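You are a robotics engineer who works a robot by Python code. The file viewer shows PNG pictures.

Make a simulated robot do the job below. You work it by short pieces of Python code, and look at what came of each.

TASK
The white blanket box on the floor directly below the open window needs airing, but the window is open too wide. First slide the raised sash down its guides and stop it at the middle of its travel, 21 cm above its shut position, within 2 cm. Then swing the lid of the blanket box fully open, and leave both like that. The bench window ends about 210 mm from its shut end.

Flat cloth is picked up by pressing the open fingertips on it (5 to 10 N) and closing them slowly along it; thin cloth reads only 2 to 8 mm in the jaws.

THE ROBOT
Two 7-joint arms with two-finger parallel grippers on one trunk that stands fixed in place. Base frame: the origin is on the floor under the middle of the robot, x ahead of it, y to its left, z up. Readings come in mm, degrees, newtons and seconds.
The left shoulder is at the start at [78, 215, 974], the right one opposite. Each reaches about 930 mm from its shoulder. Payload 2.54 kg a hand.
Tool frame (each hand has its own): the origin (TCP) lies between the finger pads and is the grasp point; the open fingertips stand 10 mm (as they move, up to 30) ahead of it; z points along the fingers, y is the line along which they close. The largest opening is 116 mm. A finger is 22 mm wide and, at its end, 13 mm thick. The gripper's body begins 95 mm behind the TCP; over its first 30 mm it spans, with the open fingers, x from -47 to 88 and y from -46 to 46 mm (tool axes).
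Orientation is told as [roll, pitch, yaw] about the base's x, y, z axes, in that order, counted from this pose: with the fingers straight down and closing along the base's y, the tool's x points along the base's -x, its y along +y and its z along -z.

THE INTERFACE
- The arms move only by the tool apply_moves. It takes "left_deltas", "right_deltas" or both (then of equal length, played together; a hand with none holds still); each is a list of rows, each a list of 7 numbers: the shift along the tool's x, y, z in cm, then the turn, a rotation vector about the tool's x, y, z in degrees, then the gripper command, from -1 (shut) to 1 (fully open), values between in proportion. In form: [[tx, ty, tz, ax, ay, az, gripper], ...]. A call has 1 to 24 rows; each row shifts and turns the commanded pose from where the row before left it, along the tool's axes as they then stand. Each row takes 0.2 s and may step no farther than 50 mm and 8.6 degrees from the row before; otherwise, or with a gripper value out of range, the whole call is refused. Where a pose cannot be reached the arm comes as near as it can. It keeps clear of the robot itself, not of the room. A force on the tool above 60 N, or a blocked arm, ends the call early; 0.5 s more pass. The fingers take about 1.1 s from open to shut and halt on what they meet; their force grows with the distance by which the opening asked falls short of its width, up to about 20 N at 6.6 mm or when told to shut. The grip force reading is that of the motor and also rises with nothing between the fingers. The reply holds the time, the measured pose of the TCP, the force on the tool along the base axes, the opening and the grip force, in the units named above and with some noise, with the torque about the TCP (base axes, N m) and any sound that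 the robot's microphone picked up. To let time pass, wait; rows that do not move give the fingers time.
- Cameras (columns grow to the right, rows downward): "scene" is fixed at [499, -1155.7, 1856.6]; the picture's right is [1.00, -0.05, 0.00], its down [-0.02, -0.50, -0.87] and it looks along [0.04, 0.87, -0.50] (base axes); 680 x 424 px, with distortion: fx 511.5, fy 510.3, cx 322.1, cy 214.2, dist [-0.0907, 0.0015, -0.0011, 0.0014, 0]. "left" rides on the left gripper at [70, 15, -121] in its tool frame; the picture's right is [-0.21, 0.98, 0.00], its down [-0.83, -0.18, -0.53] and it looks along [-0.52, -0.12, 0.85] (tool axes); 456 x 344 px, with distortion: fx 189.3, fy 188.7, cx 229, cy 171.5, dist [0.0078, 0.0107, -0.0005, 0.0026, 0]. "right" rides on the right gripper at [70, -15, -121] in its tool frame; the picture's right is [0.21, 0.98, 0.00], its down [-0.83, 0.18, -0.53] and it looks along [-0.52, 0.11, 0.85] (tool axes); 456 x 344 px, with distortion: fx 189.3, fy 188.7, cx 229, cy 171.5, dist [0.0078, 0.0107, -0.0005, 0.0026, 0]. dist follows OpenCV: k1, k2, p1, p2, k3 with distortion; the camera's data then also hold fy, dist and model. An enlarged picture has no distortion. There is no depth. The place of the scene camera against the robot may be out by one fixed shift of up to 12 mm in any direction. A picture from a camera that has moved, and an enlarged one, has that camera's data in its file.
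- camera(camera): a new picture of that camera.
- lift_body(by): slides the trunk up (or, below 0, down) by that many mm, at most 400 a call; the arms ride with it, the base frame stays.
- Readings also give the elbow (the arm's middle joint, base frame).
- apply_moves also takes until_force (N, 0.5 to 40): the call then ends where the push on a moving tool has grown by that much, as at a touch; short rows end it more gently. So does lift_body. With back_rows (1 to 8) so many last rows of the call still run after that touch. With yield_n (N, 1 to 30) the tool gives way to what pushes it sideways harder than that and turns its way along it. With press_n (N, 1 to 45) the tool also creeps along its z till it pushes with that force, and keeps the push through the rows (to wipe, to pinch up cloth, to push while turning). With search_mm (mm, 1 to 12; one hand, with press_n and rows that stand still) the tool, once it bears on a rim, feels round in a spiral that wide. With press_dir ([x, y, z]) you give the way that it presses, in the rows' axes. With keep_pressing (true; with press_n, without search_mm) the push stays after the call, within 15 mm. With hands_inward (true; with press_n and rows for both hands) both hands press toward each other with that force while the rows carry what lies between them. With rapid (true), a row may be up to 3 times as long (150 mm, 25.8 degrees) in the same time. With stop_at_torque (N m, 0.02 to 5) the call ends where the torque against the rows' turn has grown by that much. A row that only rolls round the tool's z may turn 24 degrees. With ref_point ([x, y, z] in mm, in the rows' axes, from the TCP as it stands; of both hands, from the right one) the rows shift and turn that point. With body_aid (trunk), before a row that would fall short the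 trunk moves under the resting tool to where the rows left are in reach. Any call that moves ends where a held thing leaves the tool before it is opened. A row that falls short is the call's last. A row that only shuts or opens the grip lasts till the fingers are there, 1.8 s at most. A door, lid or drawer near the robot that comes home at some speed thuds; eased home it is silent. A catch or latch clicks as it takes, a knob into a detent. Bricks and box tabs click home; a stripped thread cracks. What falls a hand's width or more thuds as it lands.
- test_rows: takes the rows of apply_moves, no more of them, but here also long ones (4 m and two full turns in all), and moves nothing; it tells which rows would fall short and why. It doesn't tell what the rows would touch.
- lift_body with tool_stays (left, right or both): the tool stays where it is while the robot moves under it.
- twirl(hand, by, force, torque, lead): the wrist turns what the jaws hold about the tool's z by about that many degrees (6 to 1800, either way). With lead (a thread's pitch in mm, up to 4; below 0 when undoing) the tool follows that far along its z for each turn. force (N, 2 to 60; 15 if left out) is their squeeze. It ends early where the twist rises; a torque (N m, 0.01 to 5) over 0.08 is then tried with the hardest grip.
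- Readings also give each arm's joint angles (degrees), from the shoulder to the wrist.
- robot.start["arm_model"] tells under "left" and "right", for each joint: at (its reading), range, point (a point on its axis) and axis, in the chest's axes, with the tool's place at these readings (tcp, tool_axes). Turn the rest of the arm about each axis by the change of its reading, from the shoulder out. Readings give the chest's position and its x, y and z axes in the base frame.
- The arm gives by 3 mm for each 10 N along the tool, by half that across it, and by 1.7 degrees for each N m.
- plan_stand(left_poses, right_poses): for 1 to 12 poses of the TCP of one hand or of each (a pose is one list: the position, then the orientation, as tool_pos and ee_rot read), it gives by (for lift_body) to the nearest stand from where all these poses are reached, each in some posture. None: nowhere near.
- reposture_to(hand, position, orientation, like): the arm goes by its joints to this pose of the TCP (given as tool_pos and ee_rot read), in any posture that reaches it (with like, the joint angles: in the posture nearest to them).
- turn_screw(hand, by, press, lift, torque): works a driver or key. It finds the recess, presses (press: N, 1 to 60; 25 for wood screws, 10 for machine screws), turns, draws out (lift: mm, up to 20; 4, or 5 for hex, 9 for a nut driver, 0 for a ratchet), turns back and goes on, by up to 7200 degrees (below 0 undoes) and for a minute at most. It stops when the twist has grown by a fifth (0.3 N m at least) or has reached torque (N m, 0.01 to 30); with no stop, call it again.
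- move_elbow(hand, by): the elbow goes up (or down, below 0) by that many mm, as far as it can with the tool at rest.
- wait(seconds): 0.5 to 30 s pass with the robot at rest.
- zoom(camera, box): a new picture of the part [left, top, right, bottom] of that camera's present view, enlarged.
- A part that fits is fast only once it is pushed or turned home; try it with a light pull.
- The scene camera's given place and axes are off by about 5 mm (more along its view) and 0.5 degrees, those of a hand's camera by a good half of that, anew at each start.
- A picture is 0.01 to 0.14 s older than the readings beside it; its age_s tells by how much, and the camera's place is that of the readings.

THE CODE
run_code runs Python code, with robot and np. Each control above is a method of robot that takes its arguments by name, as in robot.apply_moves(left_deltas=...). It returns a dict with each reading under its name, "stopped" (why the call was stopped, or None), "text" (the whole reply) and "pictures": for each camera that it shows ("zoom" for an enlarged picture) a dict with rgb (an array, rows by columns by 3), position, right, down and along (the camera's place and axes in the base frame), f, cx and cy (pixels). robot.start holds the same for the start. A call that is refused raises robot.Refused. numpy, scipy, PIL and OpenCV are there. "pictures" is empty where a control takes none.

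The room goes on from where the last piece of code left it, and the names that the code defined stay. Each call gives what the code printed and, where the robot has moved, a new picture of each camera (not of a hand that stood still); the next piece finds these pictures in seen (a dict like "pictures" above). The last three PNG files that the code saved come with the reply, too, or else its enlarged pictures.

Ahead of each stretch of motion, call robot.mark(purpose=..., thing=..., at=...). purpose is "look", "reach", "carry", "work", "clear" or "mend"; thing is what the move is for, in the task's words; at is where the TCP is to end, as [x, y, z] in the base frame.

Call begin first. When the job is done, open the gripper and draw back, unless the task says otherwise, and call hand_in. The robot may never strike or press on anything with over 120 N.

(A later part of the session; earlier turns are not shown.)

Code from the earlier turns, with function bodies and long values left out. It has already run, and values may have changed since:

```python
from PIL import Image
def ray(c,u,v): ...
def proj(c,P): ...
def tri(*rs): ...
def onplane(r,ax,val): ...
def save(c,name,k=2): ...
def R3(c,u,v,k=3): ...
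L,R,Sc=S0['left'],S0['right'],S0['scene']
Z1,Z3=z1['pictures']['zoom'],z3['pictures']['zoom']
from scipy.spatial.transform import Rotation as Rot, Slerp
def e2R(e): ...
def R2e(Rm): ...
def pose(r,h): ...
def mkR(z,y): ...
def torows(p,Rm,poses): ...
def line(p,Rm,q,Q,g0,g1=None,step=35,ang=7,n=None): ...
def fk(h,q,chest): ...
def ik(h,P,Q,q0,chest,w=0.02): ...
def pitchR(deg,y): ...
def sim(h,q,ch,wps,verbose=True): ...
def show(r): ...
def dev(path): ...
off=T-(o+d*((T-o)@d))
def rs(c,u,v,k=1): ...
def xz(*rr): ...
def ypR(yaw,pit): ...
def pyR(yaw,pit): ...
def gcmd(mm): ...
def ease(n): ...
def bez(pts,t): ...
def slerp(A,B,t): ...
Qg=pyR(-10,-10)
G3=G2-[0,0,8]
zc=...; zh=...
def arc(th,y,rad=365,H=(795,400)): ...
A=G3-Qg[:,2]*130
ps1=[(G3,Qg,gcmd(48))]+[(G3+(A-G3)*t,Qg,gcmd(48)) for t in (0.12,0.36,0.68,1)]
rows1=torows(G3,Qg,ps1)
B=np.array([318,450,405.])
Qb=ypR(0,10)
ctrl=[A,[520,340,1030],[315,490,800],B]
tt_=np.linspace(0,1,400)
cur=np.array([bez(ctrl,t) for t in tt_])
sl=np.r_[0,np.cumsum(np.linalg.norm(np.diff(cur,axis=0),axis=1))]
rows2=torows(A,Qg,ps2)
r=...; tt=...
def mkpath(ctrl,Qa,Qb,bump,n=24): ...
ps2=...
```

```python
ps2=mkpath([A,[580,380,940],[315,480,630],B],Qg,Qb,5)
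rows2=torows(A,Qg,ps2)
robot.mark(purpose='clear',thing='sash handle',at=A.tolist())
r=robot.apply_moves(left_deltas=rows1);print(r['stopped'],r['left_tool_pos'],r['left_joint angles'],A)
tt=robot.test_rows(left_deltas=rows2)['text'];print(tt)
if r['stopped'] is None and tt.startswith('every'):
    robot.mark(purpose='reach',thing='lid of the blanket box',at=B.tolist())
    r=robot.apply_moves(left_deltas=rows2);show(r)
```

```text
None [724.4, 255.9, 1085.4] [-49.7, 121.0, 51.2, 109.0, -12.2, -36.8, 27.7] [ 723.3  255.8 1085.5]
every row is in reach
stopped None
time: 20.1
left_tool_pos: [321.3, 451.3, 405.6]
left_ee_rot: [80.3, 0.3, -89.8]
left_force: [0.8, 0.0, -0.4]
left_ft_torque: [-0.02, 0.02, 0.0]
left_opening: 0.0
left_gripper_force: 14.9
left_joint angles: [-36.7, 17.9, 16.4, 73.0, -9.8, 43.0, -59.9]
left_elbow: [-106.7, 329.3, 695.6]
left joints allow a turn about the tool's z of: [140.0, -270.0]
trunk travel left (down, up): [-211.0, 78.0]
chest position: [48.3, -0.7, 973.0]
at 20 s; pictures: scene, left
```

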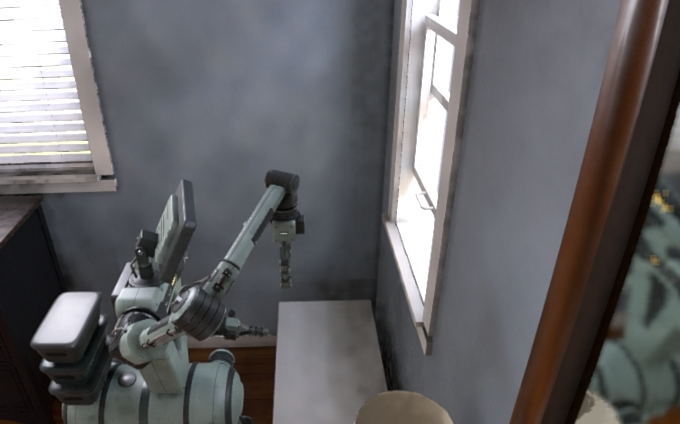

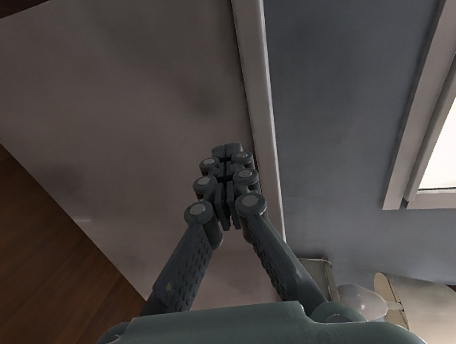

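```python
r6=r;L6=seen['left']
def saveb(c,name,k=2,g=1.8):
    im=Image.fromarray(np.clip(np.asarray(c['rgb'])*g,0,255).astype('uint8'));im.resize((im.width*k,im.height*k),Image.BICUBIC).save(name)
saveb(L6,'l6.png',3)
zi=robot.zoom(camera='left',box=[250,210,330,280])['pictures']['zoom'];saveb(zi,'zi.png',2)
zj=robot.zoom(camera='scene',box=[225,290,315,360])['pictures']['zoom'];saveb(zj,'zj.png',2,1.4)
print(L6['position'],proj(zj,np.array(r6['left_tool_pos'])-off)*2)
```

```text
[204.2 520.7 441.9] [592.4 467.9]
at 20 s; pictures: l6.png, zi.png, zj.png
```

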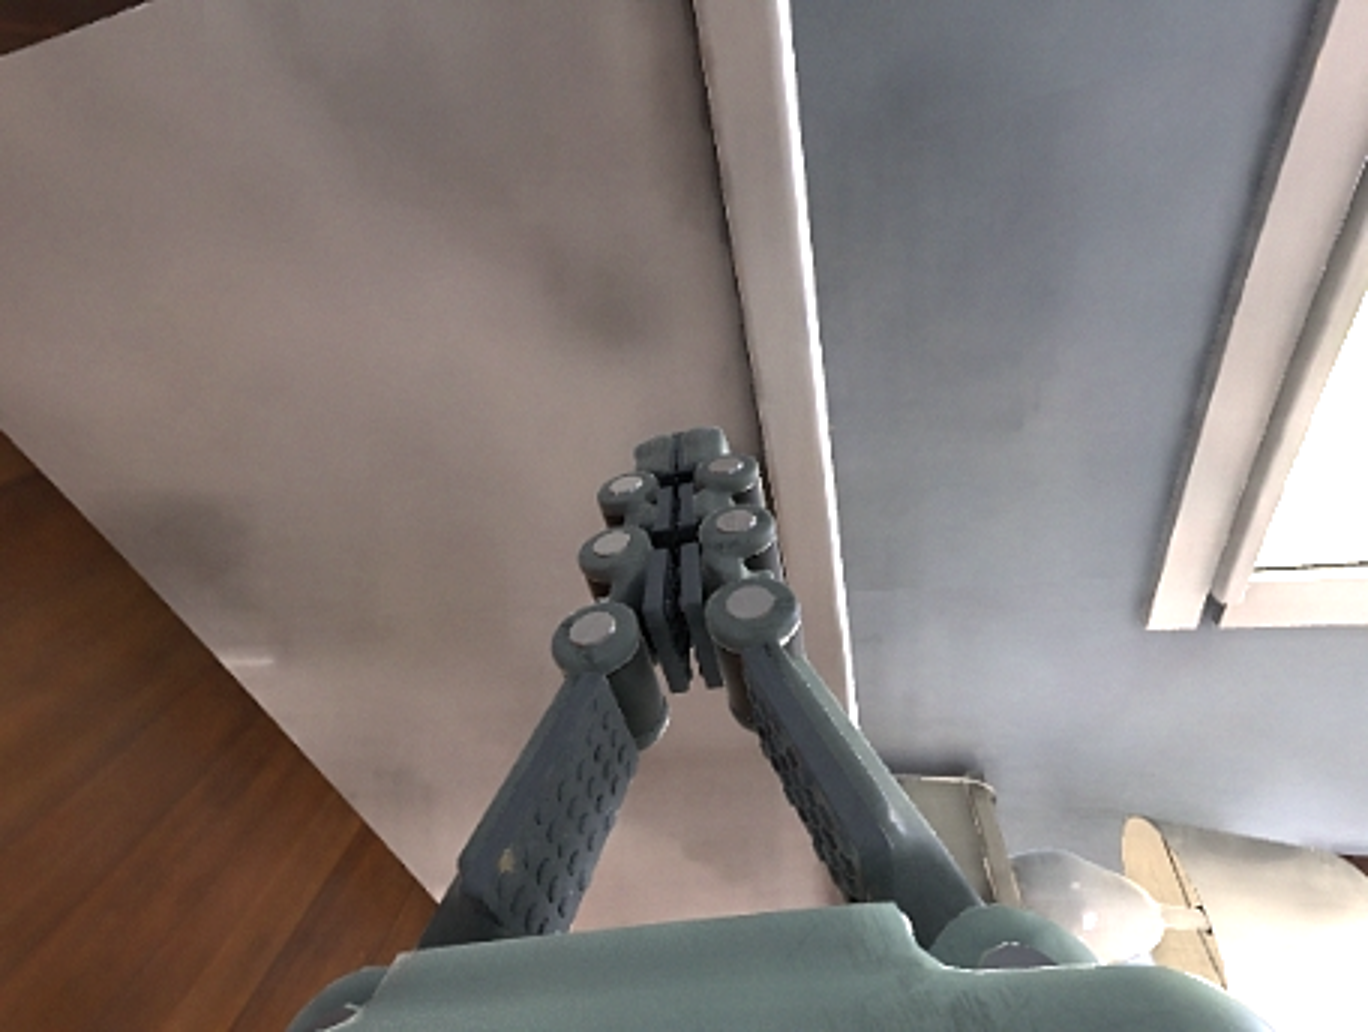

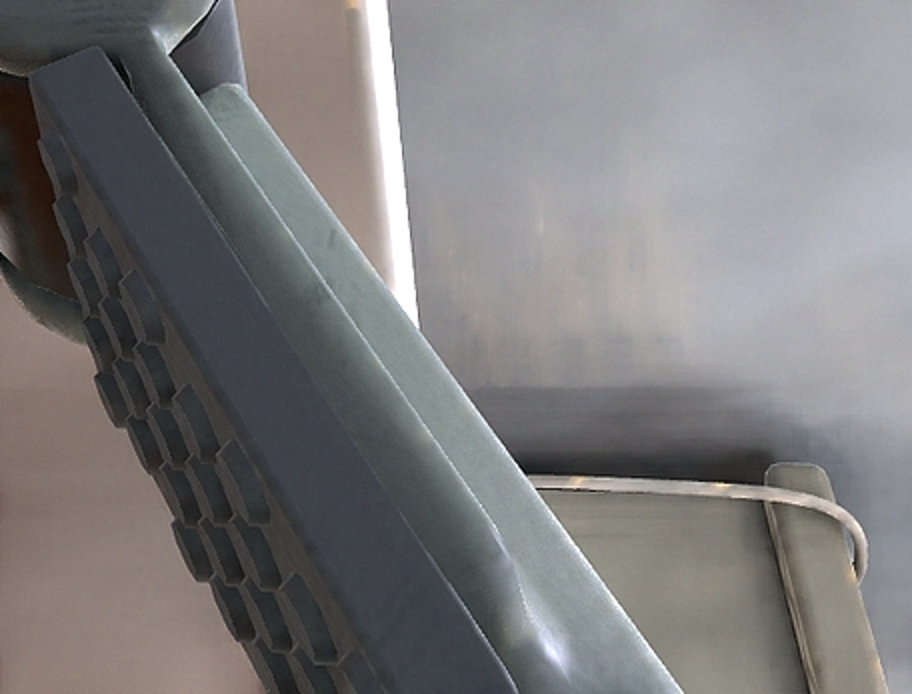

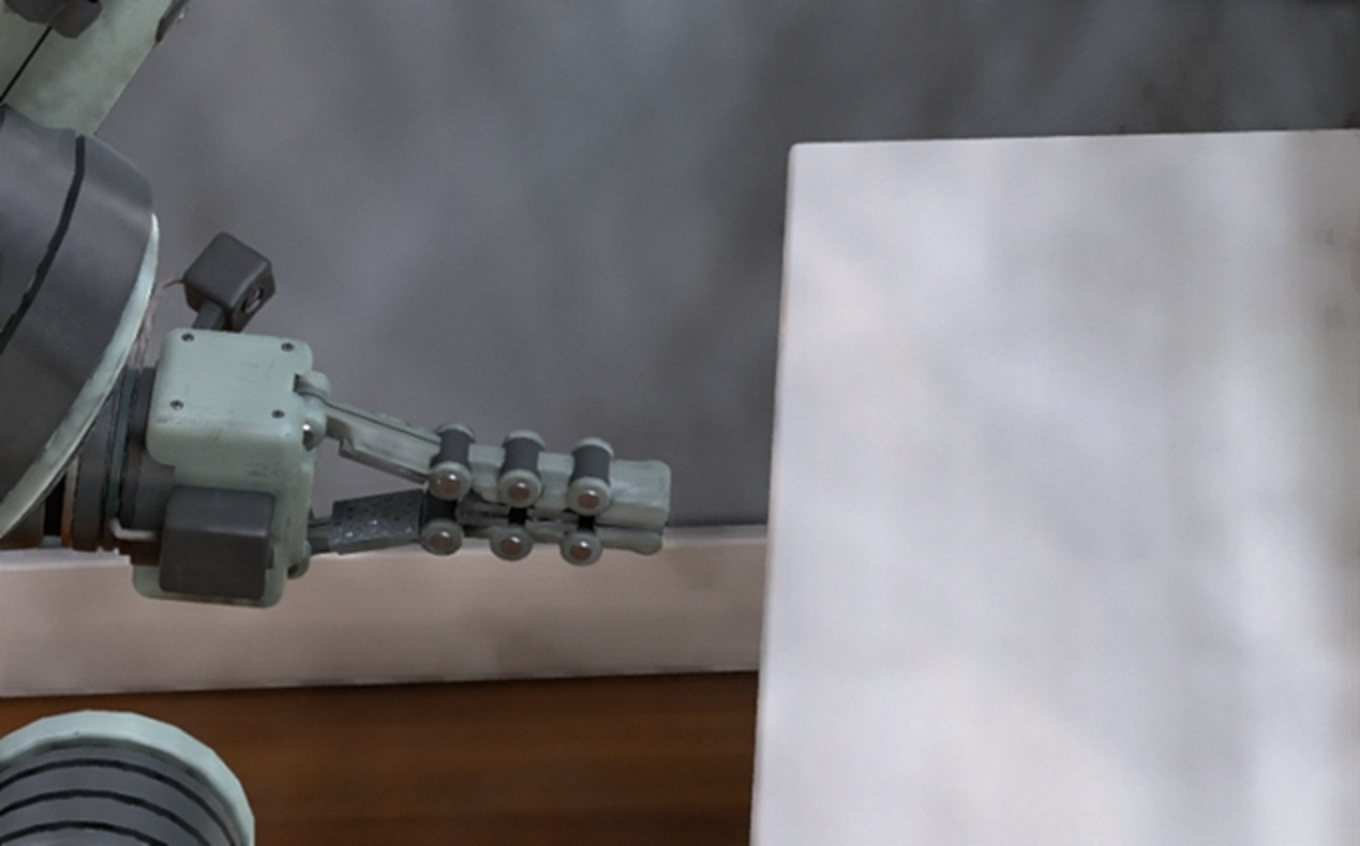

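```python
print('foot line',onplane(R3(L6,0,430),2,0),onplane(R3(L6,440,903),2,0),onplane(R3(L,893,185),2,0),onplane(R3(L,447,290),2,0))
for x in (385,390):
    print('lid lower edge',onplane(R3(L6,697,0),0,x),onplane(R3(L6,765,450),0,x),'upper',onplane(R3(L6,778,0),0,x),onplane(R3(L6,818,450),0,x),onplane(R3(L6,847,700),0,x))
print('back edge',onplane(R3(L6,792,0),0,785),onplane(R3(L6,857,700),0,785))
for z in (430,436):
    print(z,'front',onplane(R3(L,1005,177),2,z),onplane(R3(L,333,332),2,z),onplane(R3(R,1224,294),2,z),onplane(R3(R,554,113),2,z),onplane(rs(zj,790,145,2),2,z),onplane(rs(zj,750,845,2),2,z))
    print(z,'back',onplane(R3(L,900,481),2,z),onplane(R3(L,500,551),2,z),onplane(R3(R,1057,531),2,z),onplane(R3(R,528,424),2,z),onplane(rs(Z3,434,80),2,z),onplane(rs(Z3,480,325),2,z))
print('tip',onplane(rs(zj,667,520,2),1,440),tri(R3(L6,677,433),rs(zj,668,490,2)))
print('box left edge',onplane(R3(L6,0,55),0,412),onplane(R3(L6,148,0),0,412))
print('apron corner',tri(R3(L6,1147,629),R3(L,507,746),R3(R,612,642),rs(Z3,582,231)))
print('sill corner',tri(R3(L6,1224,603),R3(R,670,692),rs(Z3,555,152)))
```

```text
foot line [427.2 476.8   0. ] [421.7 -66.7   0. ] [414.2 599.5   0. ] [ 403.6 -306.1    0. ]
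lid lower edge [385.  551.1 419.3] [385. 430. 418.] upper [385.  546.3 437.9] [385.  427.5 436. ] [385.  295.6 436.1]
lid lower edge [390.  551.9 418.7] [390.  427.5 417.4] upper [390.  547.  437.8] [390.  425.  435.9] [390.  289.4 435.9]
back edge [785.  600.2 439.3] [ 785.  -202.4  437.6]
430 front [392.  605.4 430. ] [ 380.4 -302.5  430. ] [391.9 596.9 430. ] [ 377.9 -298.4  430. ] [387.3 593.8 430. ] [383.7 248.4 430. ]
430 back [798.3 473.4 430. ] [ 788.8 -221.3  430. ] [783.4 597.9 430. ] [ 778.  -302.4  430. ] [787.6 590.8 430. ] [783.4  87.1 430. ]
436 front [391.2 602.6 436. ] [ 379.7 -298.6  436. ] [391.9 591.6 436. ] [ 378.  -297.2  436. ] [387.7 586.5 436. ] [384.2 242.5 436. ]
436 back [794.5 471.6 436. ] [ 785.1 -218.   436. ] [780.5 592.5 436. ] [ 775.1 -301.2  436. ] [786.4 583.5 436. ] [782.2  81.9 436. ]
tip [346.9 440.  391.1] (array([348.5, 454.1, 396.3]), [3.6, 3.6])
box left edge [412.  595.  184.4] [412.  594.8 249.2]
apron corner (array([ 833.4, -120.2,  806.7]), [1.4, 2.8, 2.8, 1.0])
sill corner (array([814.9, -61.1, 867.4]), [2.8, 6.0, 3.6])
at 20 s; pictures: none, as the robot has not moved
```

```python
Qc=ypR(0,6);tipC=np.array([408,450,392.]);C=tipC-Qc[:,2]*28
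ps=[(bez([B,[345,450,C[2]],C],t),slerp(Qb,Qc,t*1.5),-1) for t in np.arange(1,11)/10]
rows=torows(B,Qb,ps)
tt=robot.test_rows(left_deltas=rows)['text'];print(tt,C)
if tt.startswith('every'):
    robot.mark(purpose='reach',thing='lid of the blanket box',at=C.tolist())
    r=robot.apply_moves(left_deltas=rows,until_force=6);show(r)
    zj2=robot.zoom(camera='scene',box=[225,290,315,360])['pictures']['zoom']
    zk=robot.zoom(camera='left',box=[180,100,290,200])['pictures']['zoom']
```

```text
every row is in reach [380.2 450.  394.9]
stopped stopped in row 10 (left hand): the force on the tool changed by as much as was asked; the commanded pose now lies on the row's line, as far along as the tool got
time: 23.4
left_tool_pos: [379.9, 451.5, 394.6]
left_ee_rot: [83.8, 0.0, -89.9]
left_force: [-0.8, 0.1, 0.1]
left_ft_torque: [0.0, 0.0, -0.02]
left_opening: 0.0
left_gripper_force: 15.3
left_joint angles: [-26.5, 18.2, 14.6, 64.3, -10.5, 45.7, -60.7]
left_elbow: [-51.6, 330.5, 669.6]
left joints allow a turn about the tool's z of: [130.0, -270.0]
trunk travel left (down, up): [-210.0, 79.0]
chest position: [48.3, -0.7, 972.9]
stopped in row 10 (left hand): the force on the tool changed by as much as was asked; the commanded pose now lies on the row's line, as far along as the tool got
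at 23 s; pictures: scene, left, 086_zoom.png, 087_zoom.png
```

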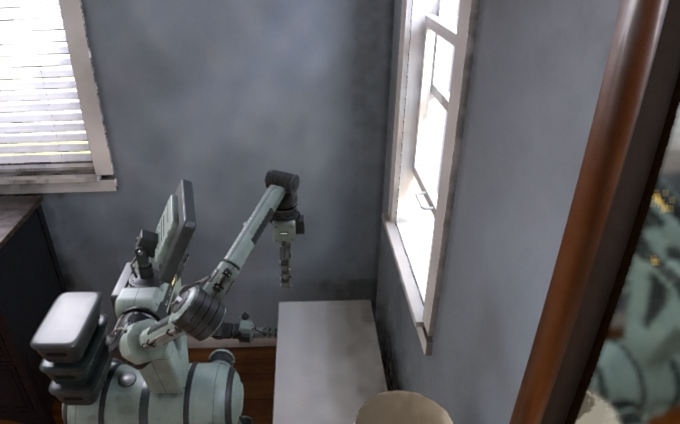

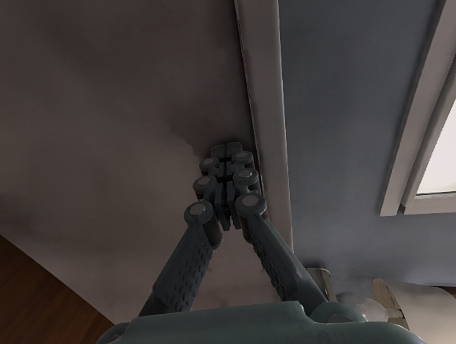

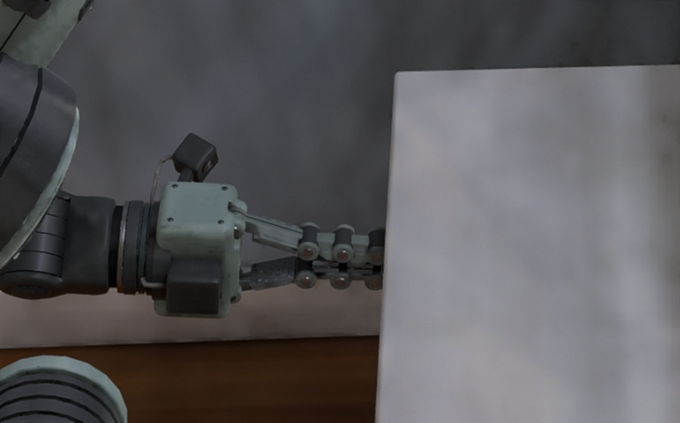

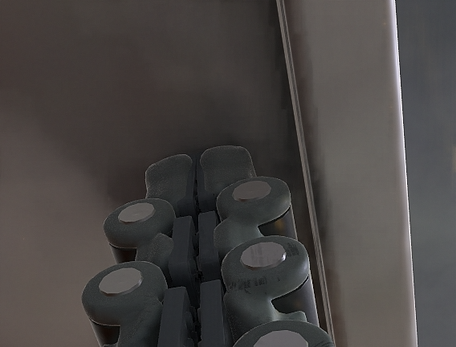

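```python
H=np.array([785,450,418.])
def lidpose(th,rad,pit=None,H=H):
    a=np.radians(th);Q=ypR(0,6+32*max(0,th-8)/87 if pit is None else pit)
    c=H+rad*np.array([-np.cos(a),0,np.sin(a)])-6*np.array([np.sin(a),0,np.cos(a)])
    return c-22*Q[:,2]-7*Q[:,1],Q,-1
C1=np.array([379.5,450,394.9])
ths=[(-0.8,385),(0.6,385),(2.2,385),(4.2,384),(7,379),(10.5,373),(14.5,368),(19,364),(23.5,362),(28,362),(32.5,362),(37,362),(41.5,362),(46,362),(50,362),(53,362),(55,362)]
ps=[lidpose(*a) for a in ths]
print(np.array([a[0] for a in ps]))
rows=torows(C1,Qc,ps)
tt=robot.test_rows(left_deltas=torows(C1,Qc,ps+[lidpose(a,362) for a in (65,75,85,95,100)]))['text'];print(tt)
if tt.startswith('every'):
    robot.mark(purpose='work',thing='lid of the blanket box',at=ps[-1][0].tolist())
    r=robot.apply_moves(left_deltas=rows);show(r);cur=ps[-1]
    zm=robot.zoom(camera='scene',box=[270,215,410,340])['pictures']['zoom'];saveb(zm,'zm.png',2,1.3)
```

```text
[[377.5 450.  402. ]
 [377.3 450.  411.4]
 [377.4 450.  422.1]
 [379.  450.  435.5]
 [385.5 450.  453.6]
 [394.5 450.  475.8]
 [404.4 450.  500.6]
 [416.  450.  527.8]
 [427.7 450.  554.5]
 [439.5 450.  580.9]
 [453.4 450.  606.4]
 [469.2 450.  630.7]
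 [486.8 450.  653.6]
 [506.1 450.  675.2]
 [524.7 450.  693. ]
 [539.3 450.  705.5]
 [549.5 450.  713.4]]
every row is in reach
stopped None
time: 27.1
left_tool_pos: [546.4, 448.6, 711.2]
left_ee_rot: [66.2, 0.0, -90.0]
left_force: [-4.3, 0.5, -8.0]
left_ft_torque: [0.07, 0.21, -0.06]
left_opening: 0.0
left_gripper_force: 15.4
left_joint angles: [-42.5, 68.5, 23.4, 119.5, 14.9, -23.4, -33.5]
left_elbow: [10.3, 539.1, 869.7]
left joints allow a turn about the tool's z of: [170.0, -270.0]
trunk travel left (down, up): [-210.0, 79.0]
chest position: [48.5, -0.3, 972.9]
at 27 s; pictures: scene, left, zm.png
```

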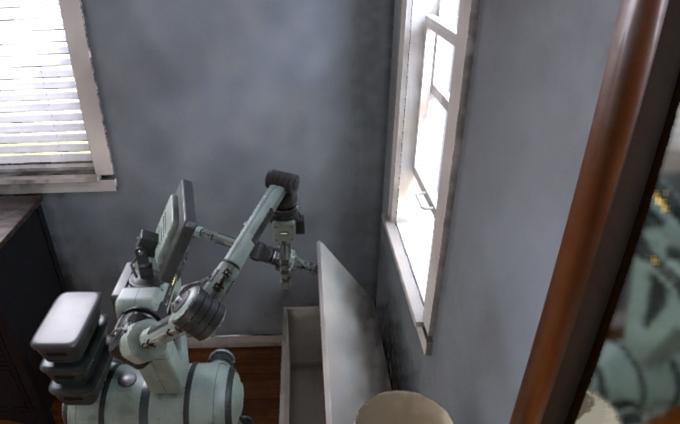

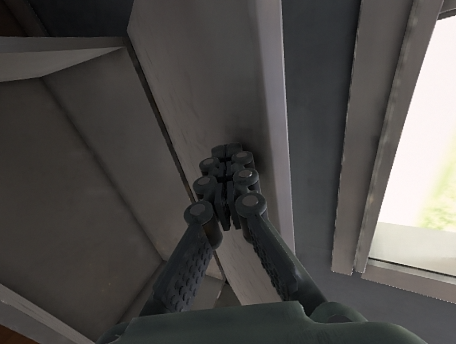

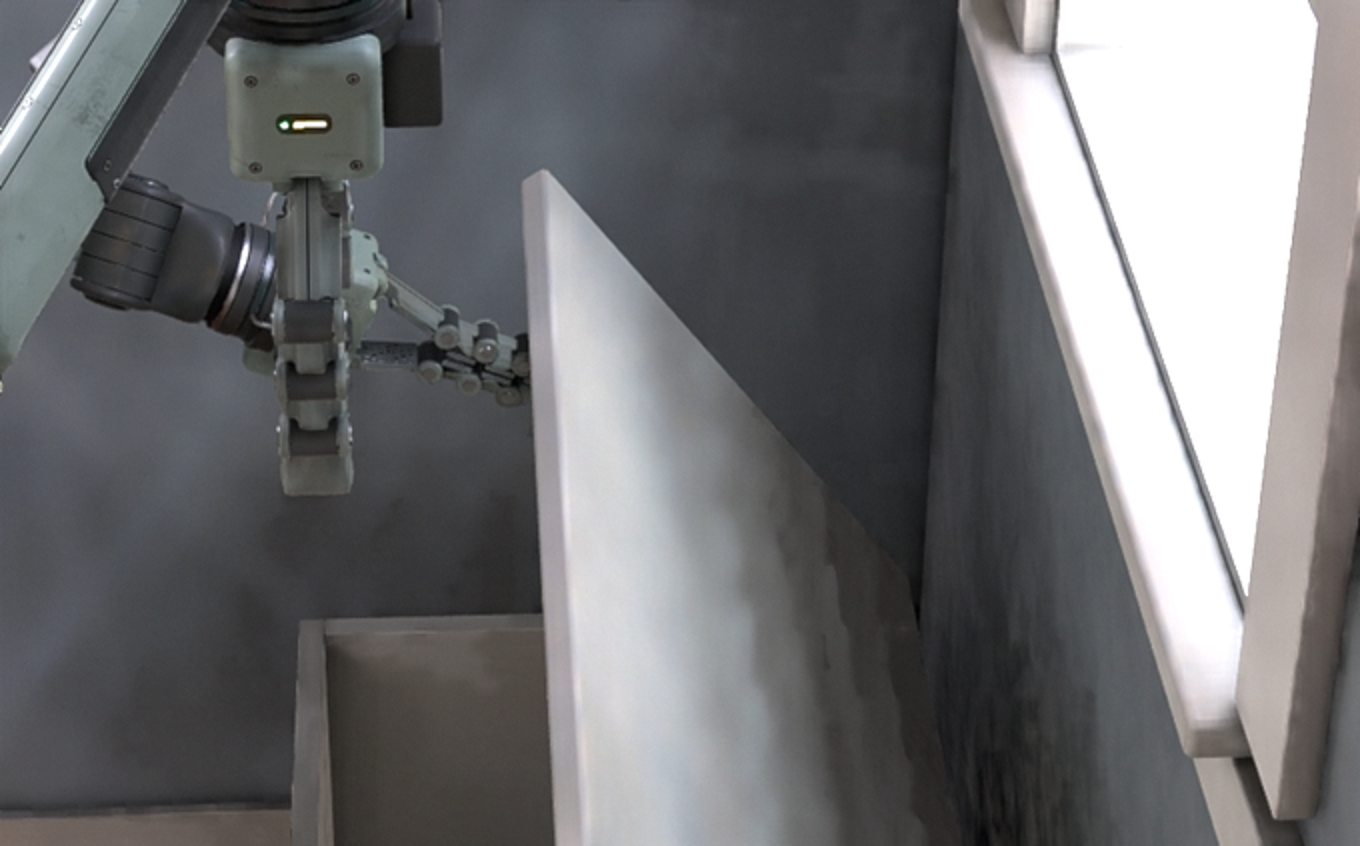

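```python
a=onplane(rs(zm,523,182,2),1,588);b=onplane(rs(zm,546,169,2),1,588);c=onplane(rs(zm,908,574,2),1,588)
print(a,b,c,np.degrees(np.arctan2(b[2]-c[2],c[0]-b[0])),np.linalg.norm((a-H)[[0,2]]))
ps=[lidpose(t,360) for t in (57,60.5,64.5,68.5,72.5,76.5,80,83,85,86.5)]
ps_b=[lidpose(t,360,pit=36) for t in np.arange(87.5,103,1.0)]
rows=torows(cur[0],cur[1],ps)
tt=robot.test_rows(left_deltas=torows(cur[0],cur[1],ps+ps_b[::2]))['text'];print(tt)
if tt.startswith('every') and abs(np.linalg.norm((a-H)[[0,2]])-397)<12:
    robot.mark(purpose='work',thing='lid of the blanket box',at=lidpose(95,360,36)[0].tolist())
    r=robot.apply_moves(left_deltas=rows);show(r);cur=ps[-1]
    zm2=robot.zoom(camera='scene',box=[290,200,430,340])['pictures']['zoom'];saveb(zm2,'zm2.png',2,1.3)
```

```text
[553.6 588.  741. ] [567.6 588.  749.9] [803.1 588.  429.6] 53.668094226406176 397.32954307794716
every row is in reach
stopped None
time: 29.5
left_tool_pos: [733.2, 450.4, 783.7]
left_ee_rot: [55.2, 0.1, -90.2]
left_force: [-0.3, -0.4, -0.5]
left_ft_torque: [0.0, -0.01, 0.02]
left_opening: 0.0
left_gripper_force: 15.0
left_joint angles: [-48.5, 129.0, 14.8, 88.5, 29.1, -8.0, 8.7]
left_elbow: [258.6, 481.4, 1107.1]
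left joints allow a turn about the tool's z of: [280.0, -210.0]
trunk travel left (down, up): [-210.0, 79.0]
chest position: [48.3, -0.5, 972.7]
at 30 s; pictures: scene, left, zm2.png
```

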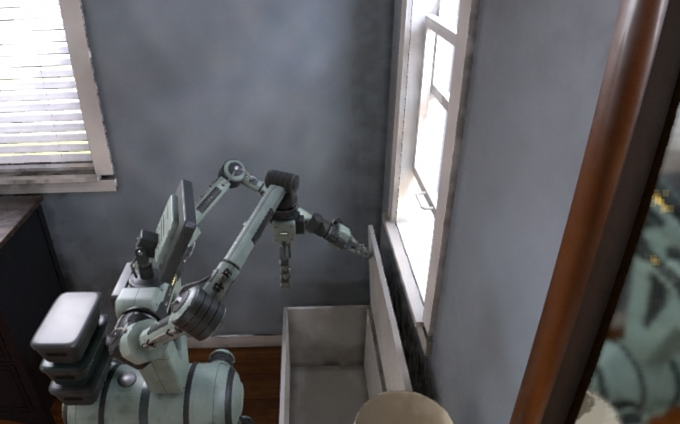

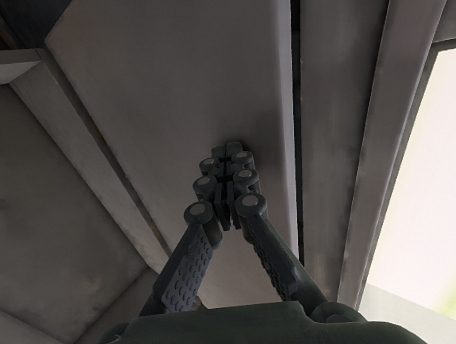

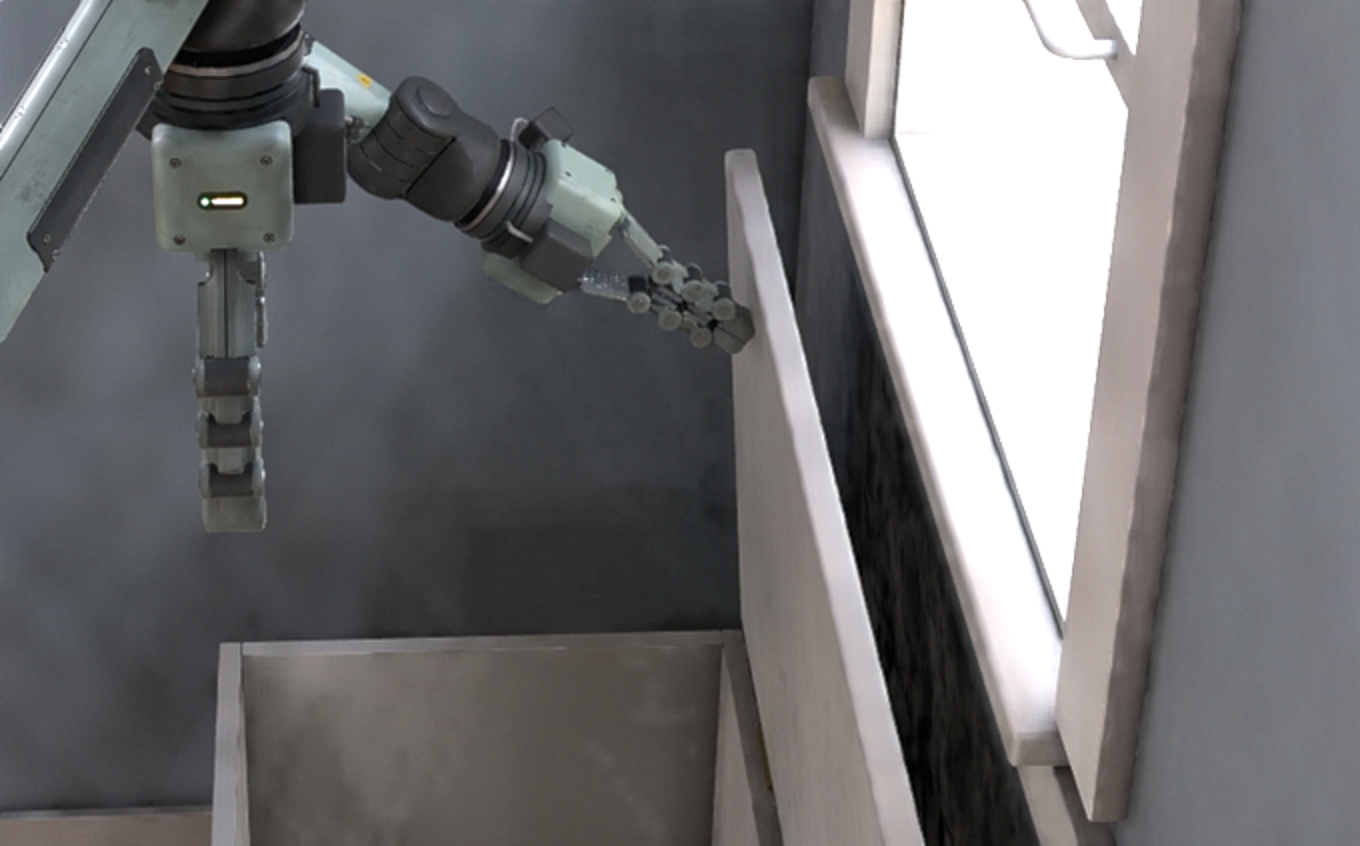

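```python
ps_b=[lidpose(t,360,pit=35) for t in np.arange(87.25,101,0.75)]
rows=torows(cur[0],cur[1],ps_b)
robot.mark(purpose='work',thing='lid of the blanket box',at=lidpose(95,360,35)[0].tolist())
r=robot.apply_moves(left_deltas=rows,until_force=4);show(r)
zm3=robot.zoom(camera='scene',box=[290,200,430,340])['pictures']['zoom'];saveb(zm3,'zm3.png',2,1.3)
```

```text
stopped stopped in row 12 (left hand): the force on the tool changed by as much as was asked; the commanded pose now lies on the row's line, as far along as the tool got
time: 32.4
left_tool_pos: [780.2, 451.4, 785.5]
left_ee_rot: [55.4, 0.0, -90.1]
left_force: [-0.6, 0.6, 1.0]
left_ft_torque: [-0.01, 0.0, -0.01]
left_opening: 0.0
left_gripper_force: 15.1
left_joint angles: [-55.4, 136.5, 16.0, 77.2, 32.7, -2.4, 11.5]
left_elbow: [301.5, 451.7, 1103.9]
left joints allow a turn about the tool's z of: [300.0, -220.0]
trunk travel left (down, up): [-210.0, 79.0]
chest position: [48.2, -0.7, 972.7]
stopped in row 12 (left hand): the force on the tool changed by as much as was asked; the commanded pose now lies on the row's line, as far along as the tool got
at 32 s; pictures: scene, left, zm3.png
```

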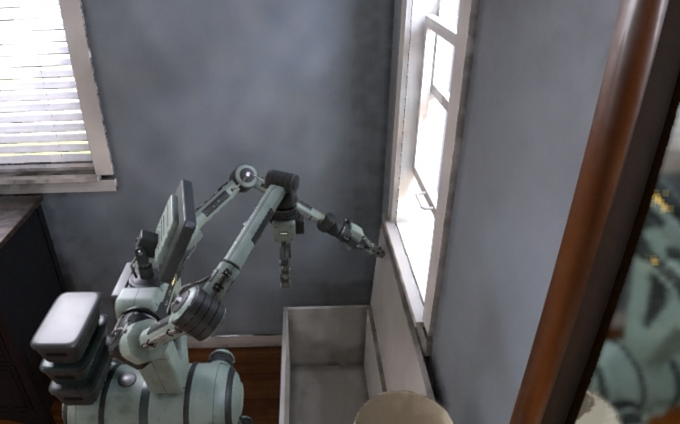

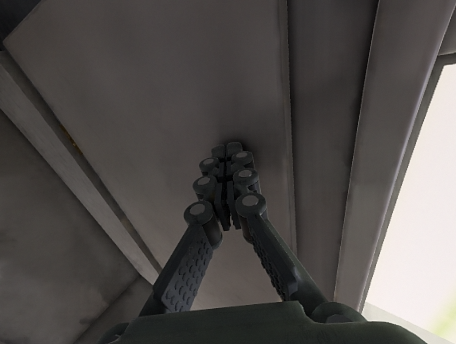

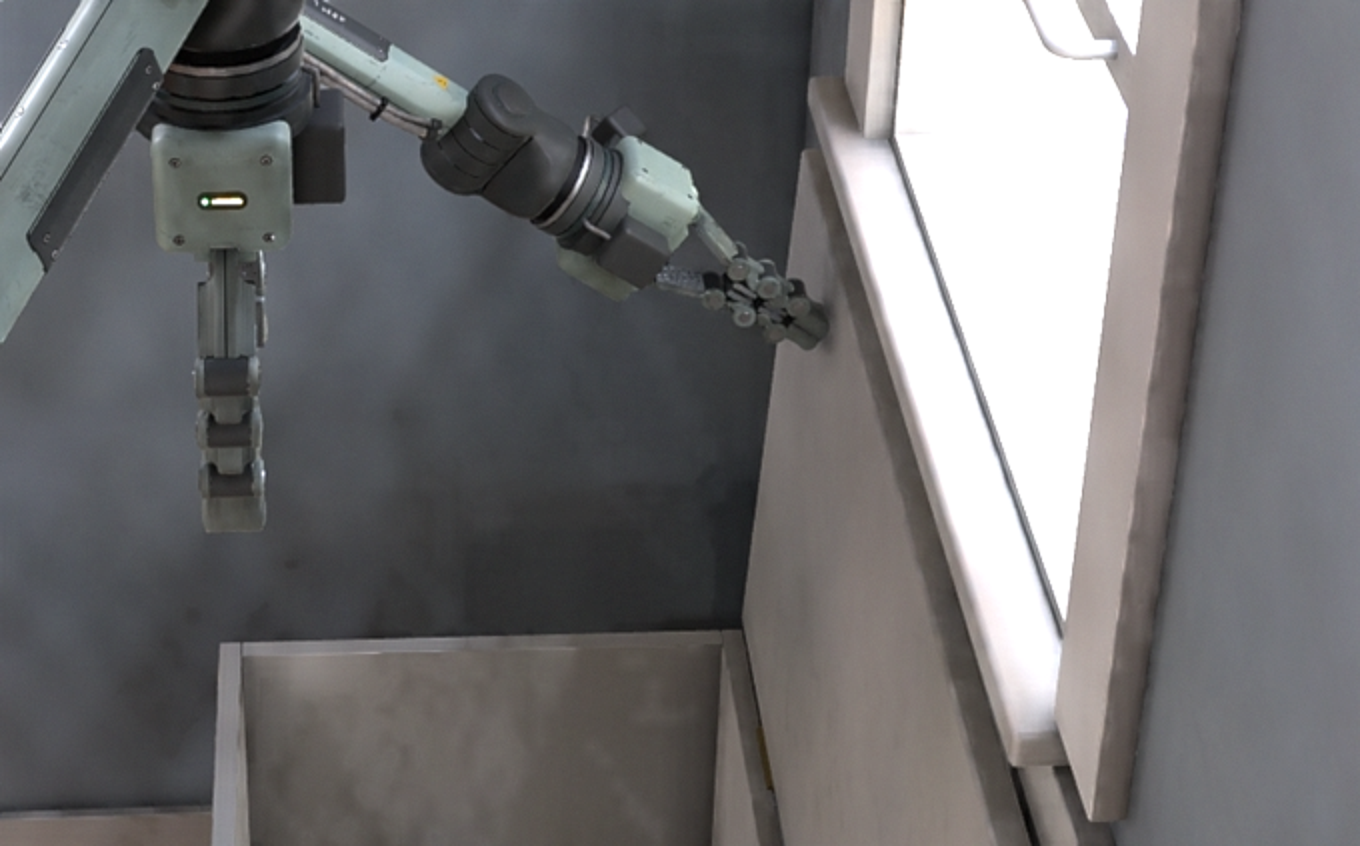

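```python
p,Rm=pose(r,'left')
E=np.array([610,440,900.])
ps=[(p+(E-p)*t,Rm,gcmd(116*np.clip((t-0.2)/0.6,0,1))) for t in ease(9)]
rows=torows(p,Rm,ps)
tt=robot.test_rows(left_deltas=rows)['text'];print(tt)
if tt.startswith('every'):
    robot.mark(purpose='clear',thing='lid of the blanket box',at=E.tolist())
    r=robot.apply_moves(left_deltas=rows);show(r)
    robot.wait(seconds=1.5)
    zm4=robot.zoom(camera='scene',box=[290,200,430,340])['pictures']['zoom'];saveb(zm4,'zm4.png',2,1.3)
    zc2=robot.zoom(camera='scene',box=[370,140,470,240])['pictures']['zoom'];save(zc2,'zc2.png',1)
    zh2=robot.zoom(camera='scene',box=[400,0,480,120])['pictures']['zoom'];save(zh2,'zh2.png',1)
```

```text
every row is in reach
stopped None
time: 34.6
left_tool_pos: [608.9, 438.5, 900.8]
left_ee_rot: [55.2, 0.2, -89.9]
left_force: [-0.2, 0.2, -0.3]
left_ft_torque: [-0.03, -0.01, -0.02]
left_opening: 116.0
left_gripper_force: 0.1
left_joint angles: [-8.2, 137.6, -15.4, 113.8, 35.2, -5.5, 10.3]
left_elbow: [134.8, 453.4, 1224.0]
left joints allow a turn about the tool's z of: [280.0, -220.0]
trunk travel left (down, up): [-210.0, 79.0]
chest position: [48.4, -0.6, 972.7]
at 36 s; pictures: scene, left, zm4.png, zc2.png, zh2.png
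```

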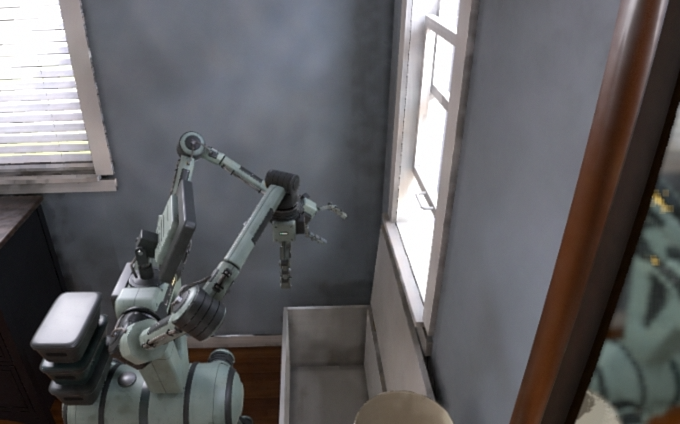

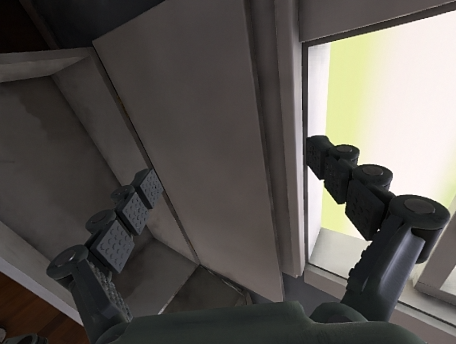

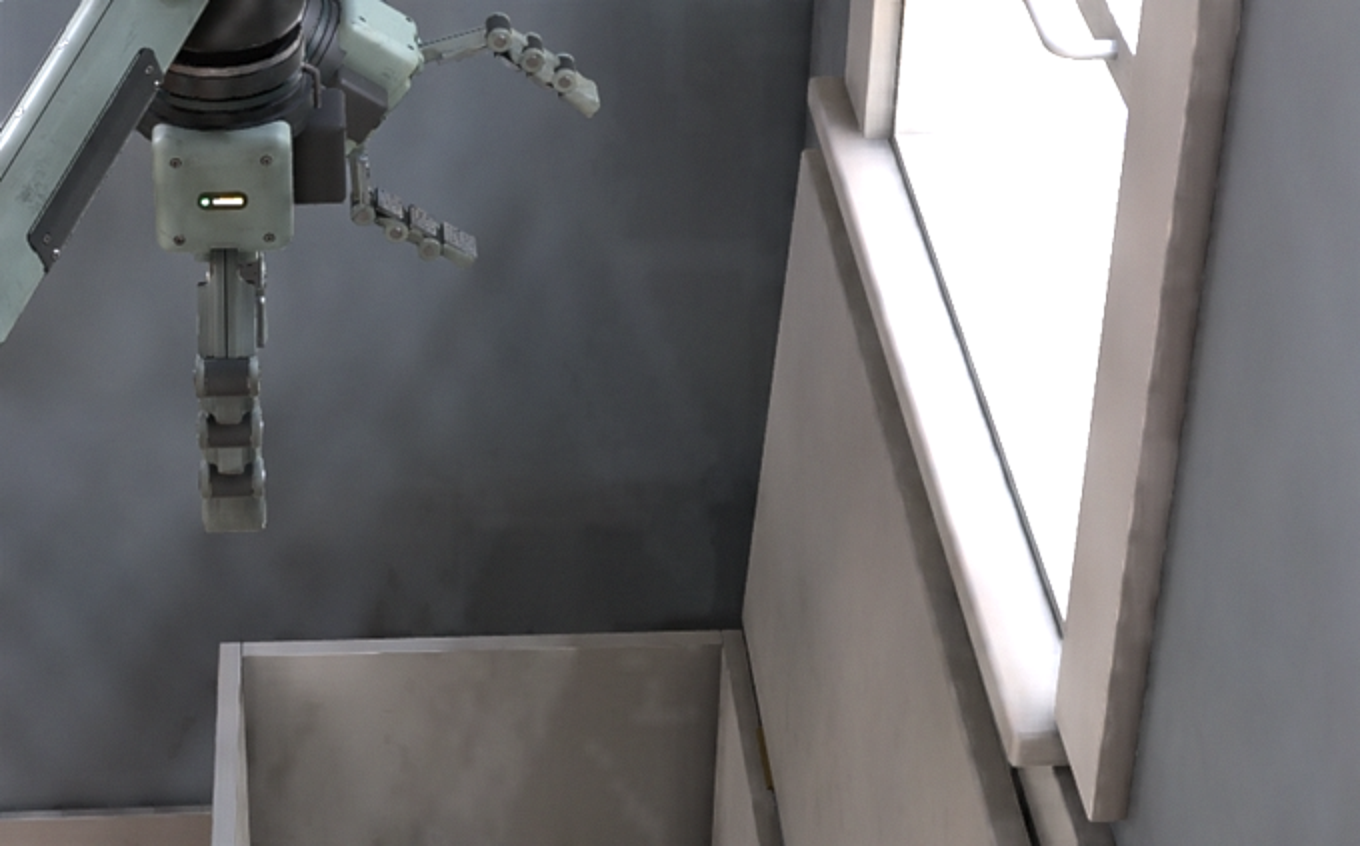

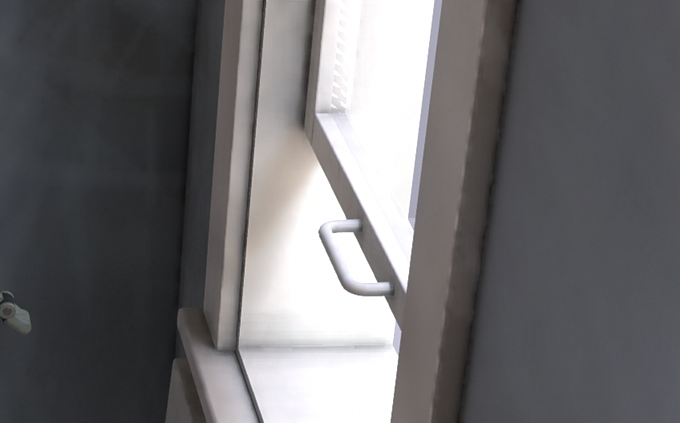

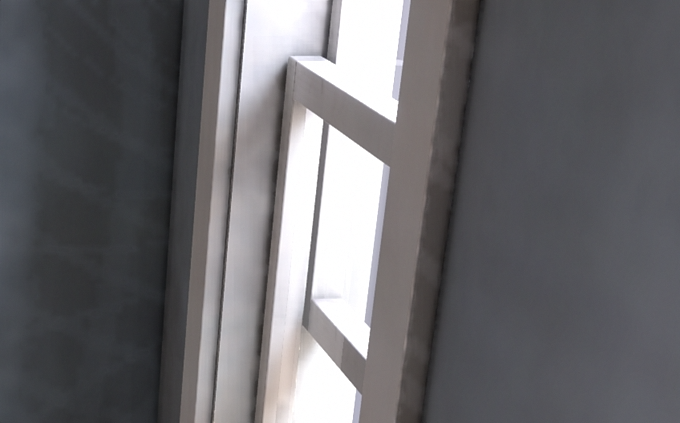

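```python
zz=robot.zoom(camera='scene',box=[230,270,440,424])['pictures']['zoom']
rr=robot.camera(camera='right')['pictures']['right']
Image.fromarray(np.vstack([Z3['rgb'],zz['rgb']]).astype('uint8')).save('cmp1.png')
Image.fromarray(np.hstack([R['rgb'],rr['rgb']]).astype('uint8')).save('cmp2.png')
```

```text
at 36 s; pictures: cmp1.png, cmp2.png
```

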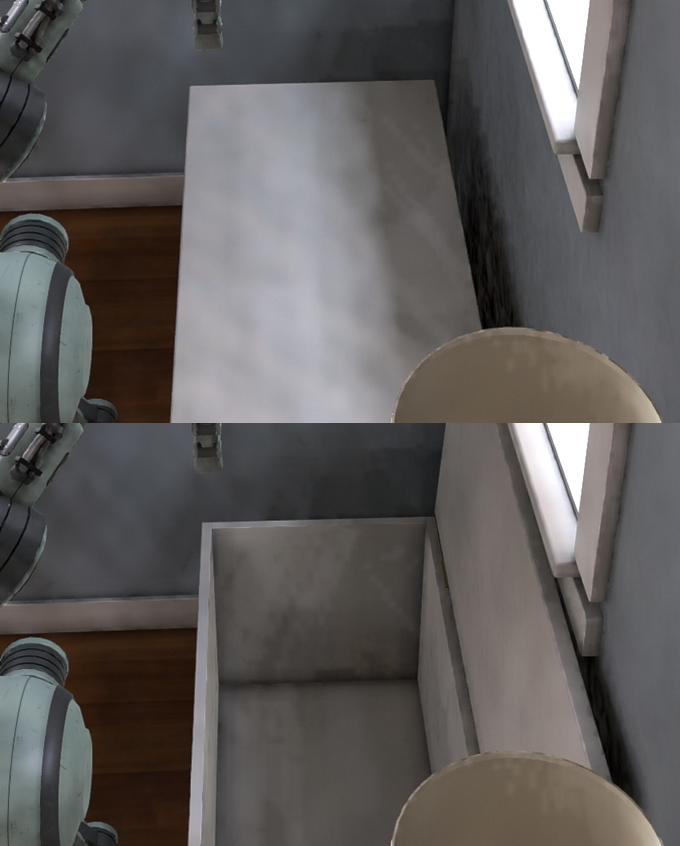

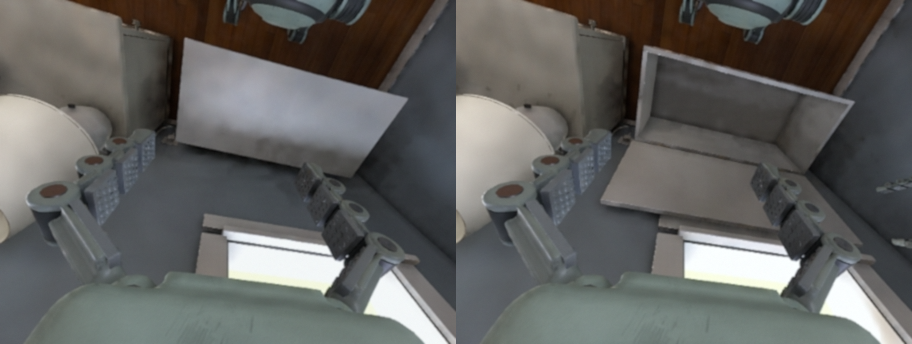

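Request:
hand_in()

```text
Handed in.
```

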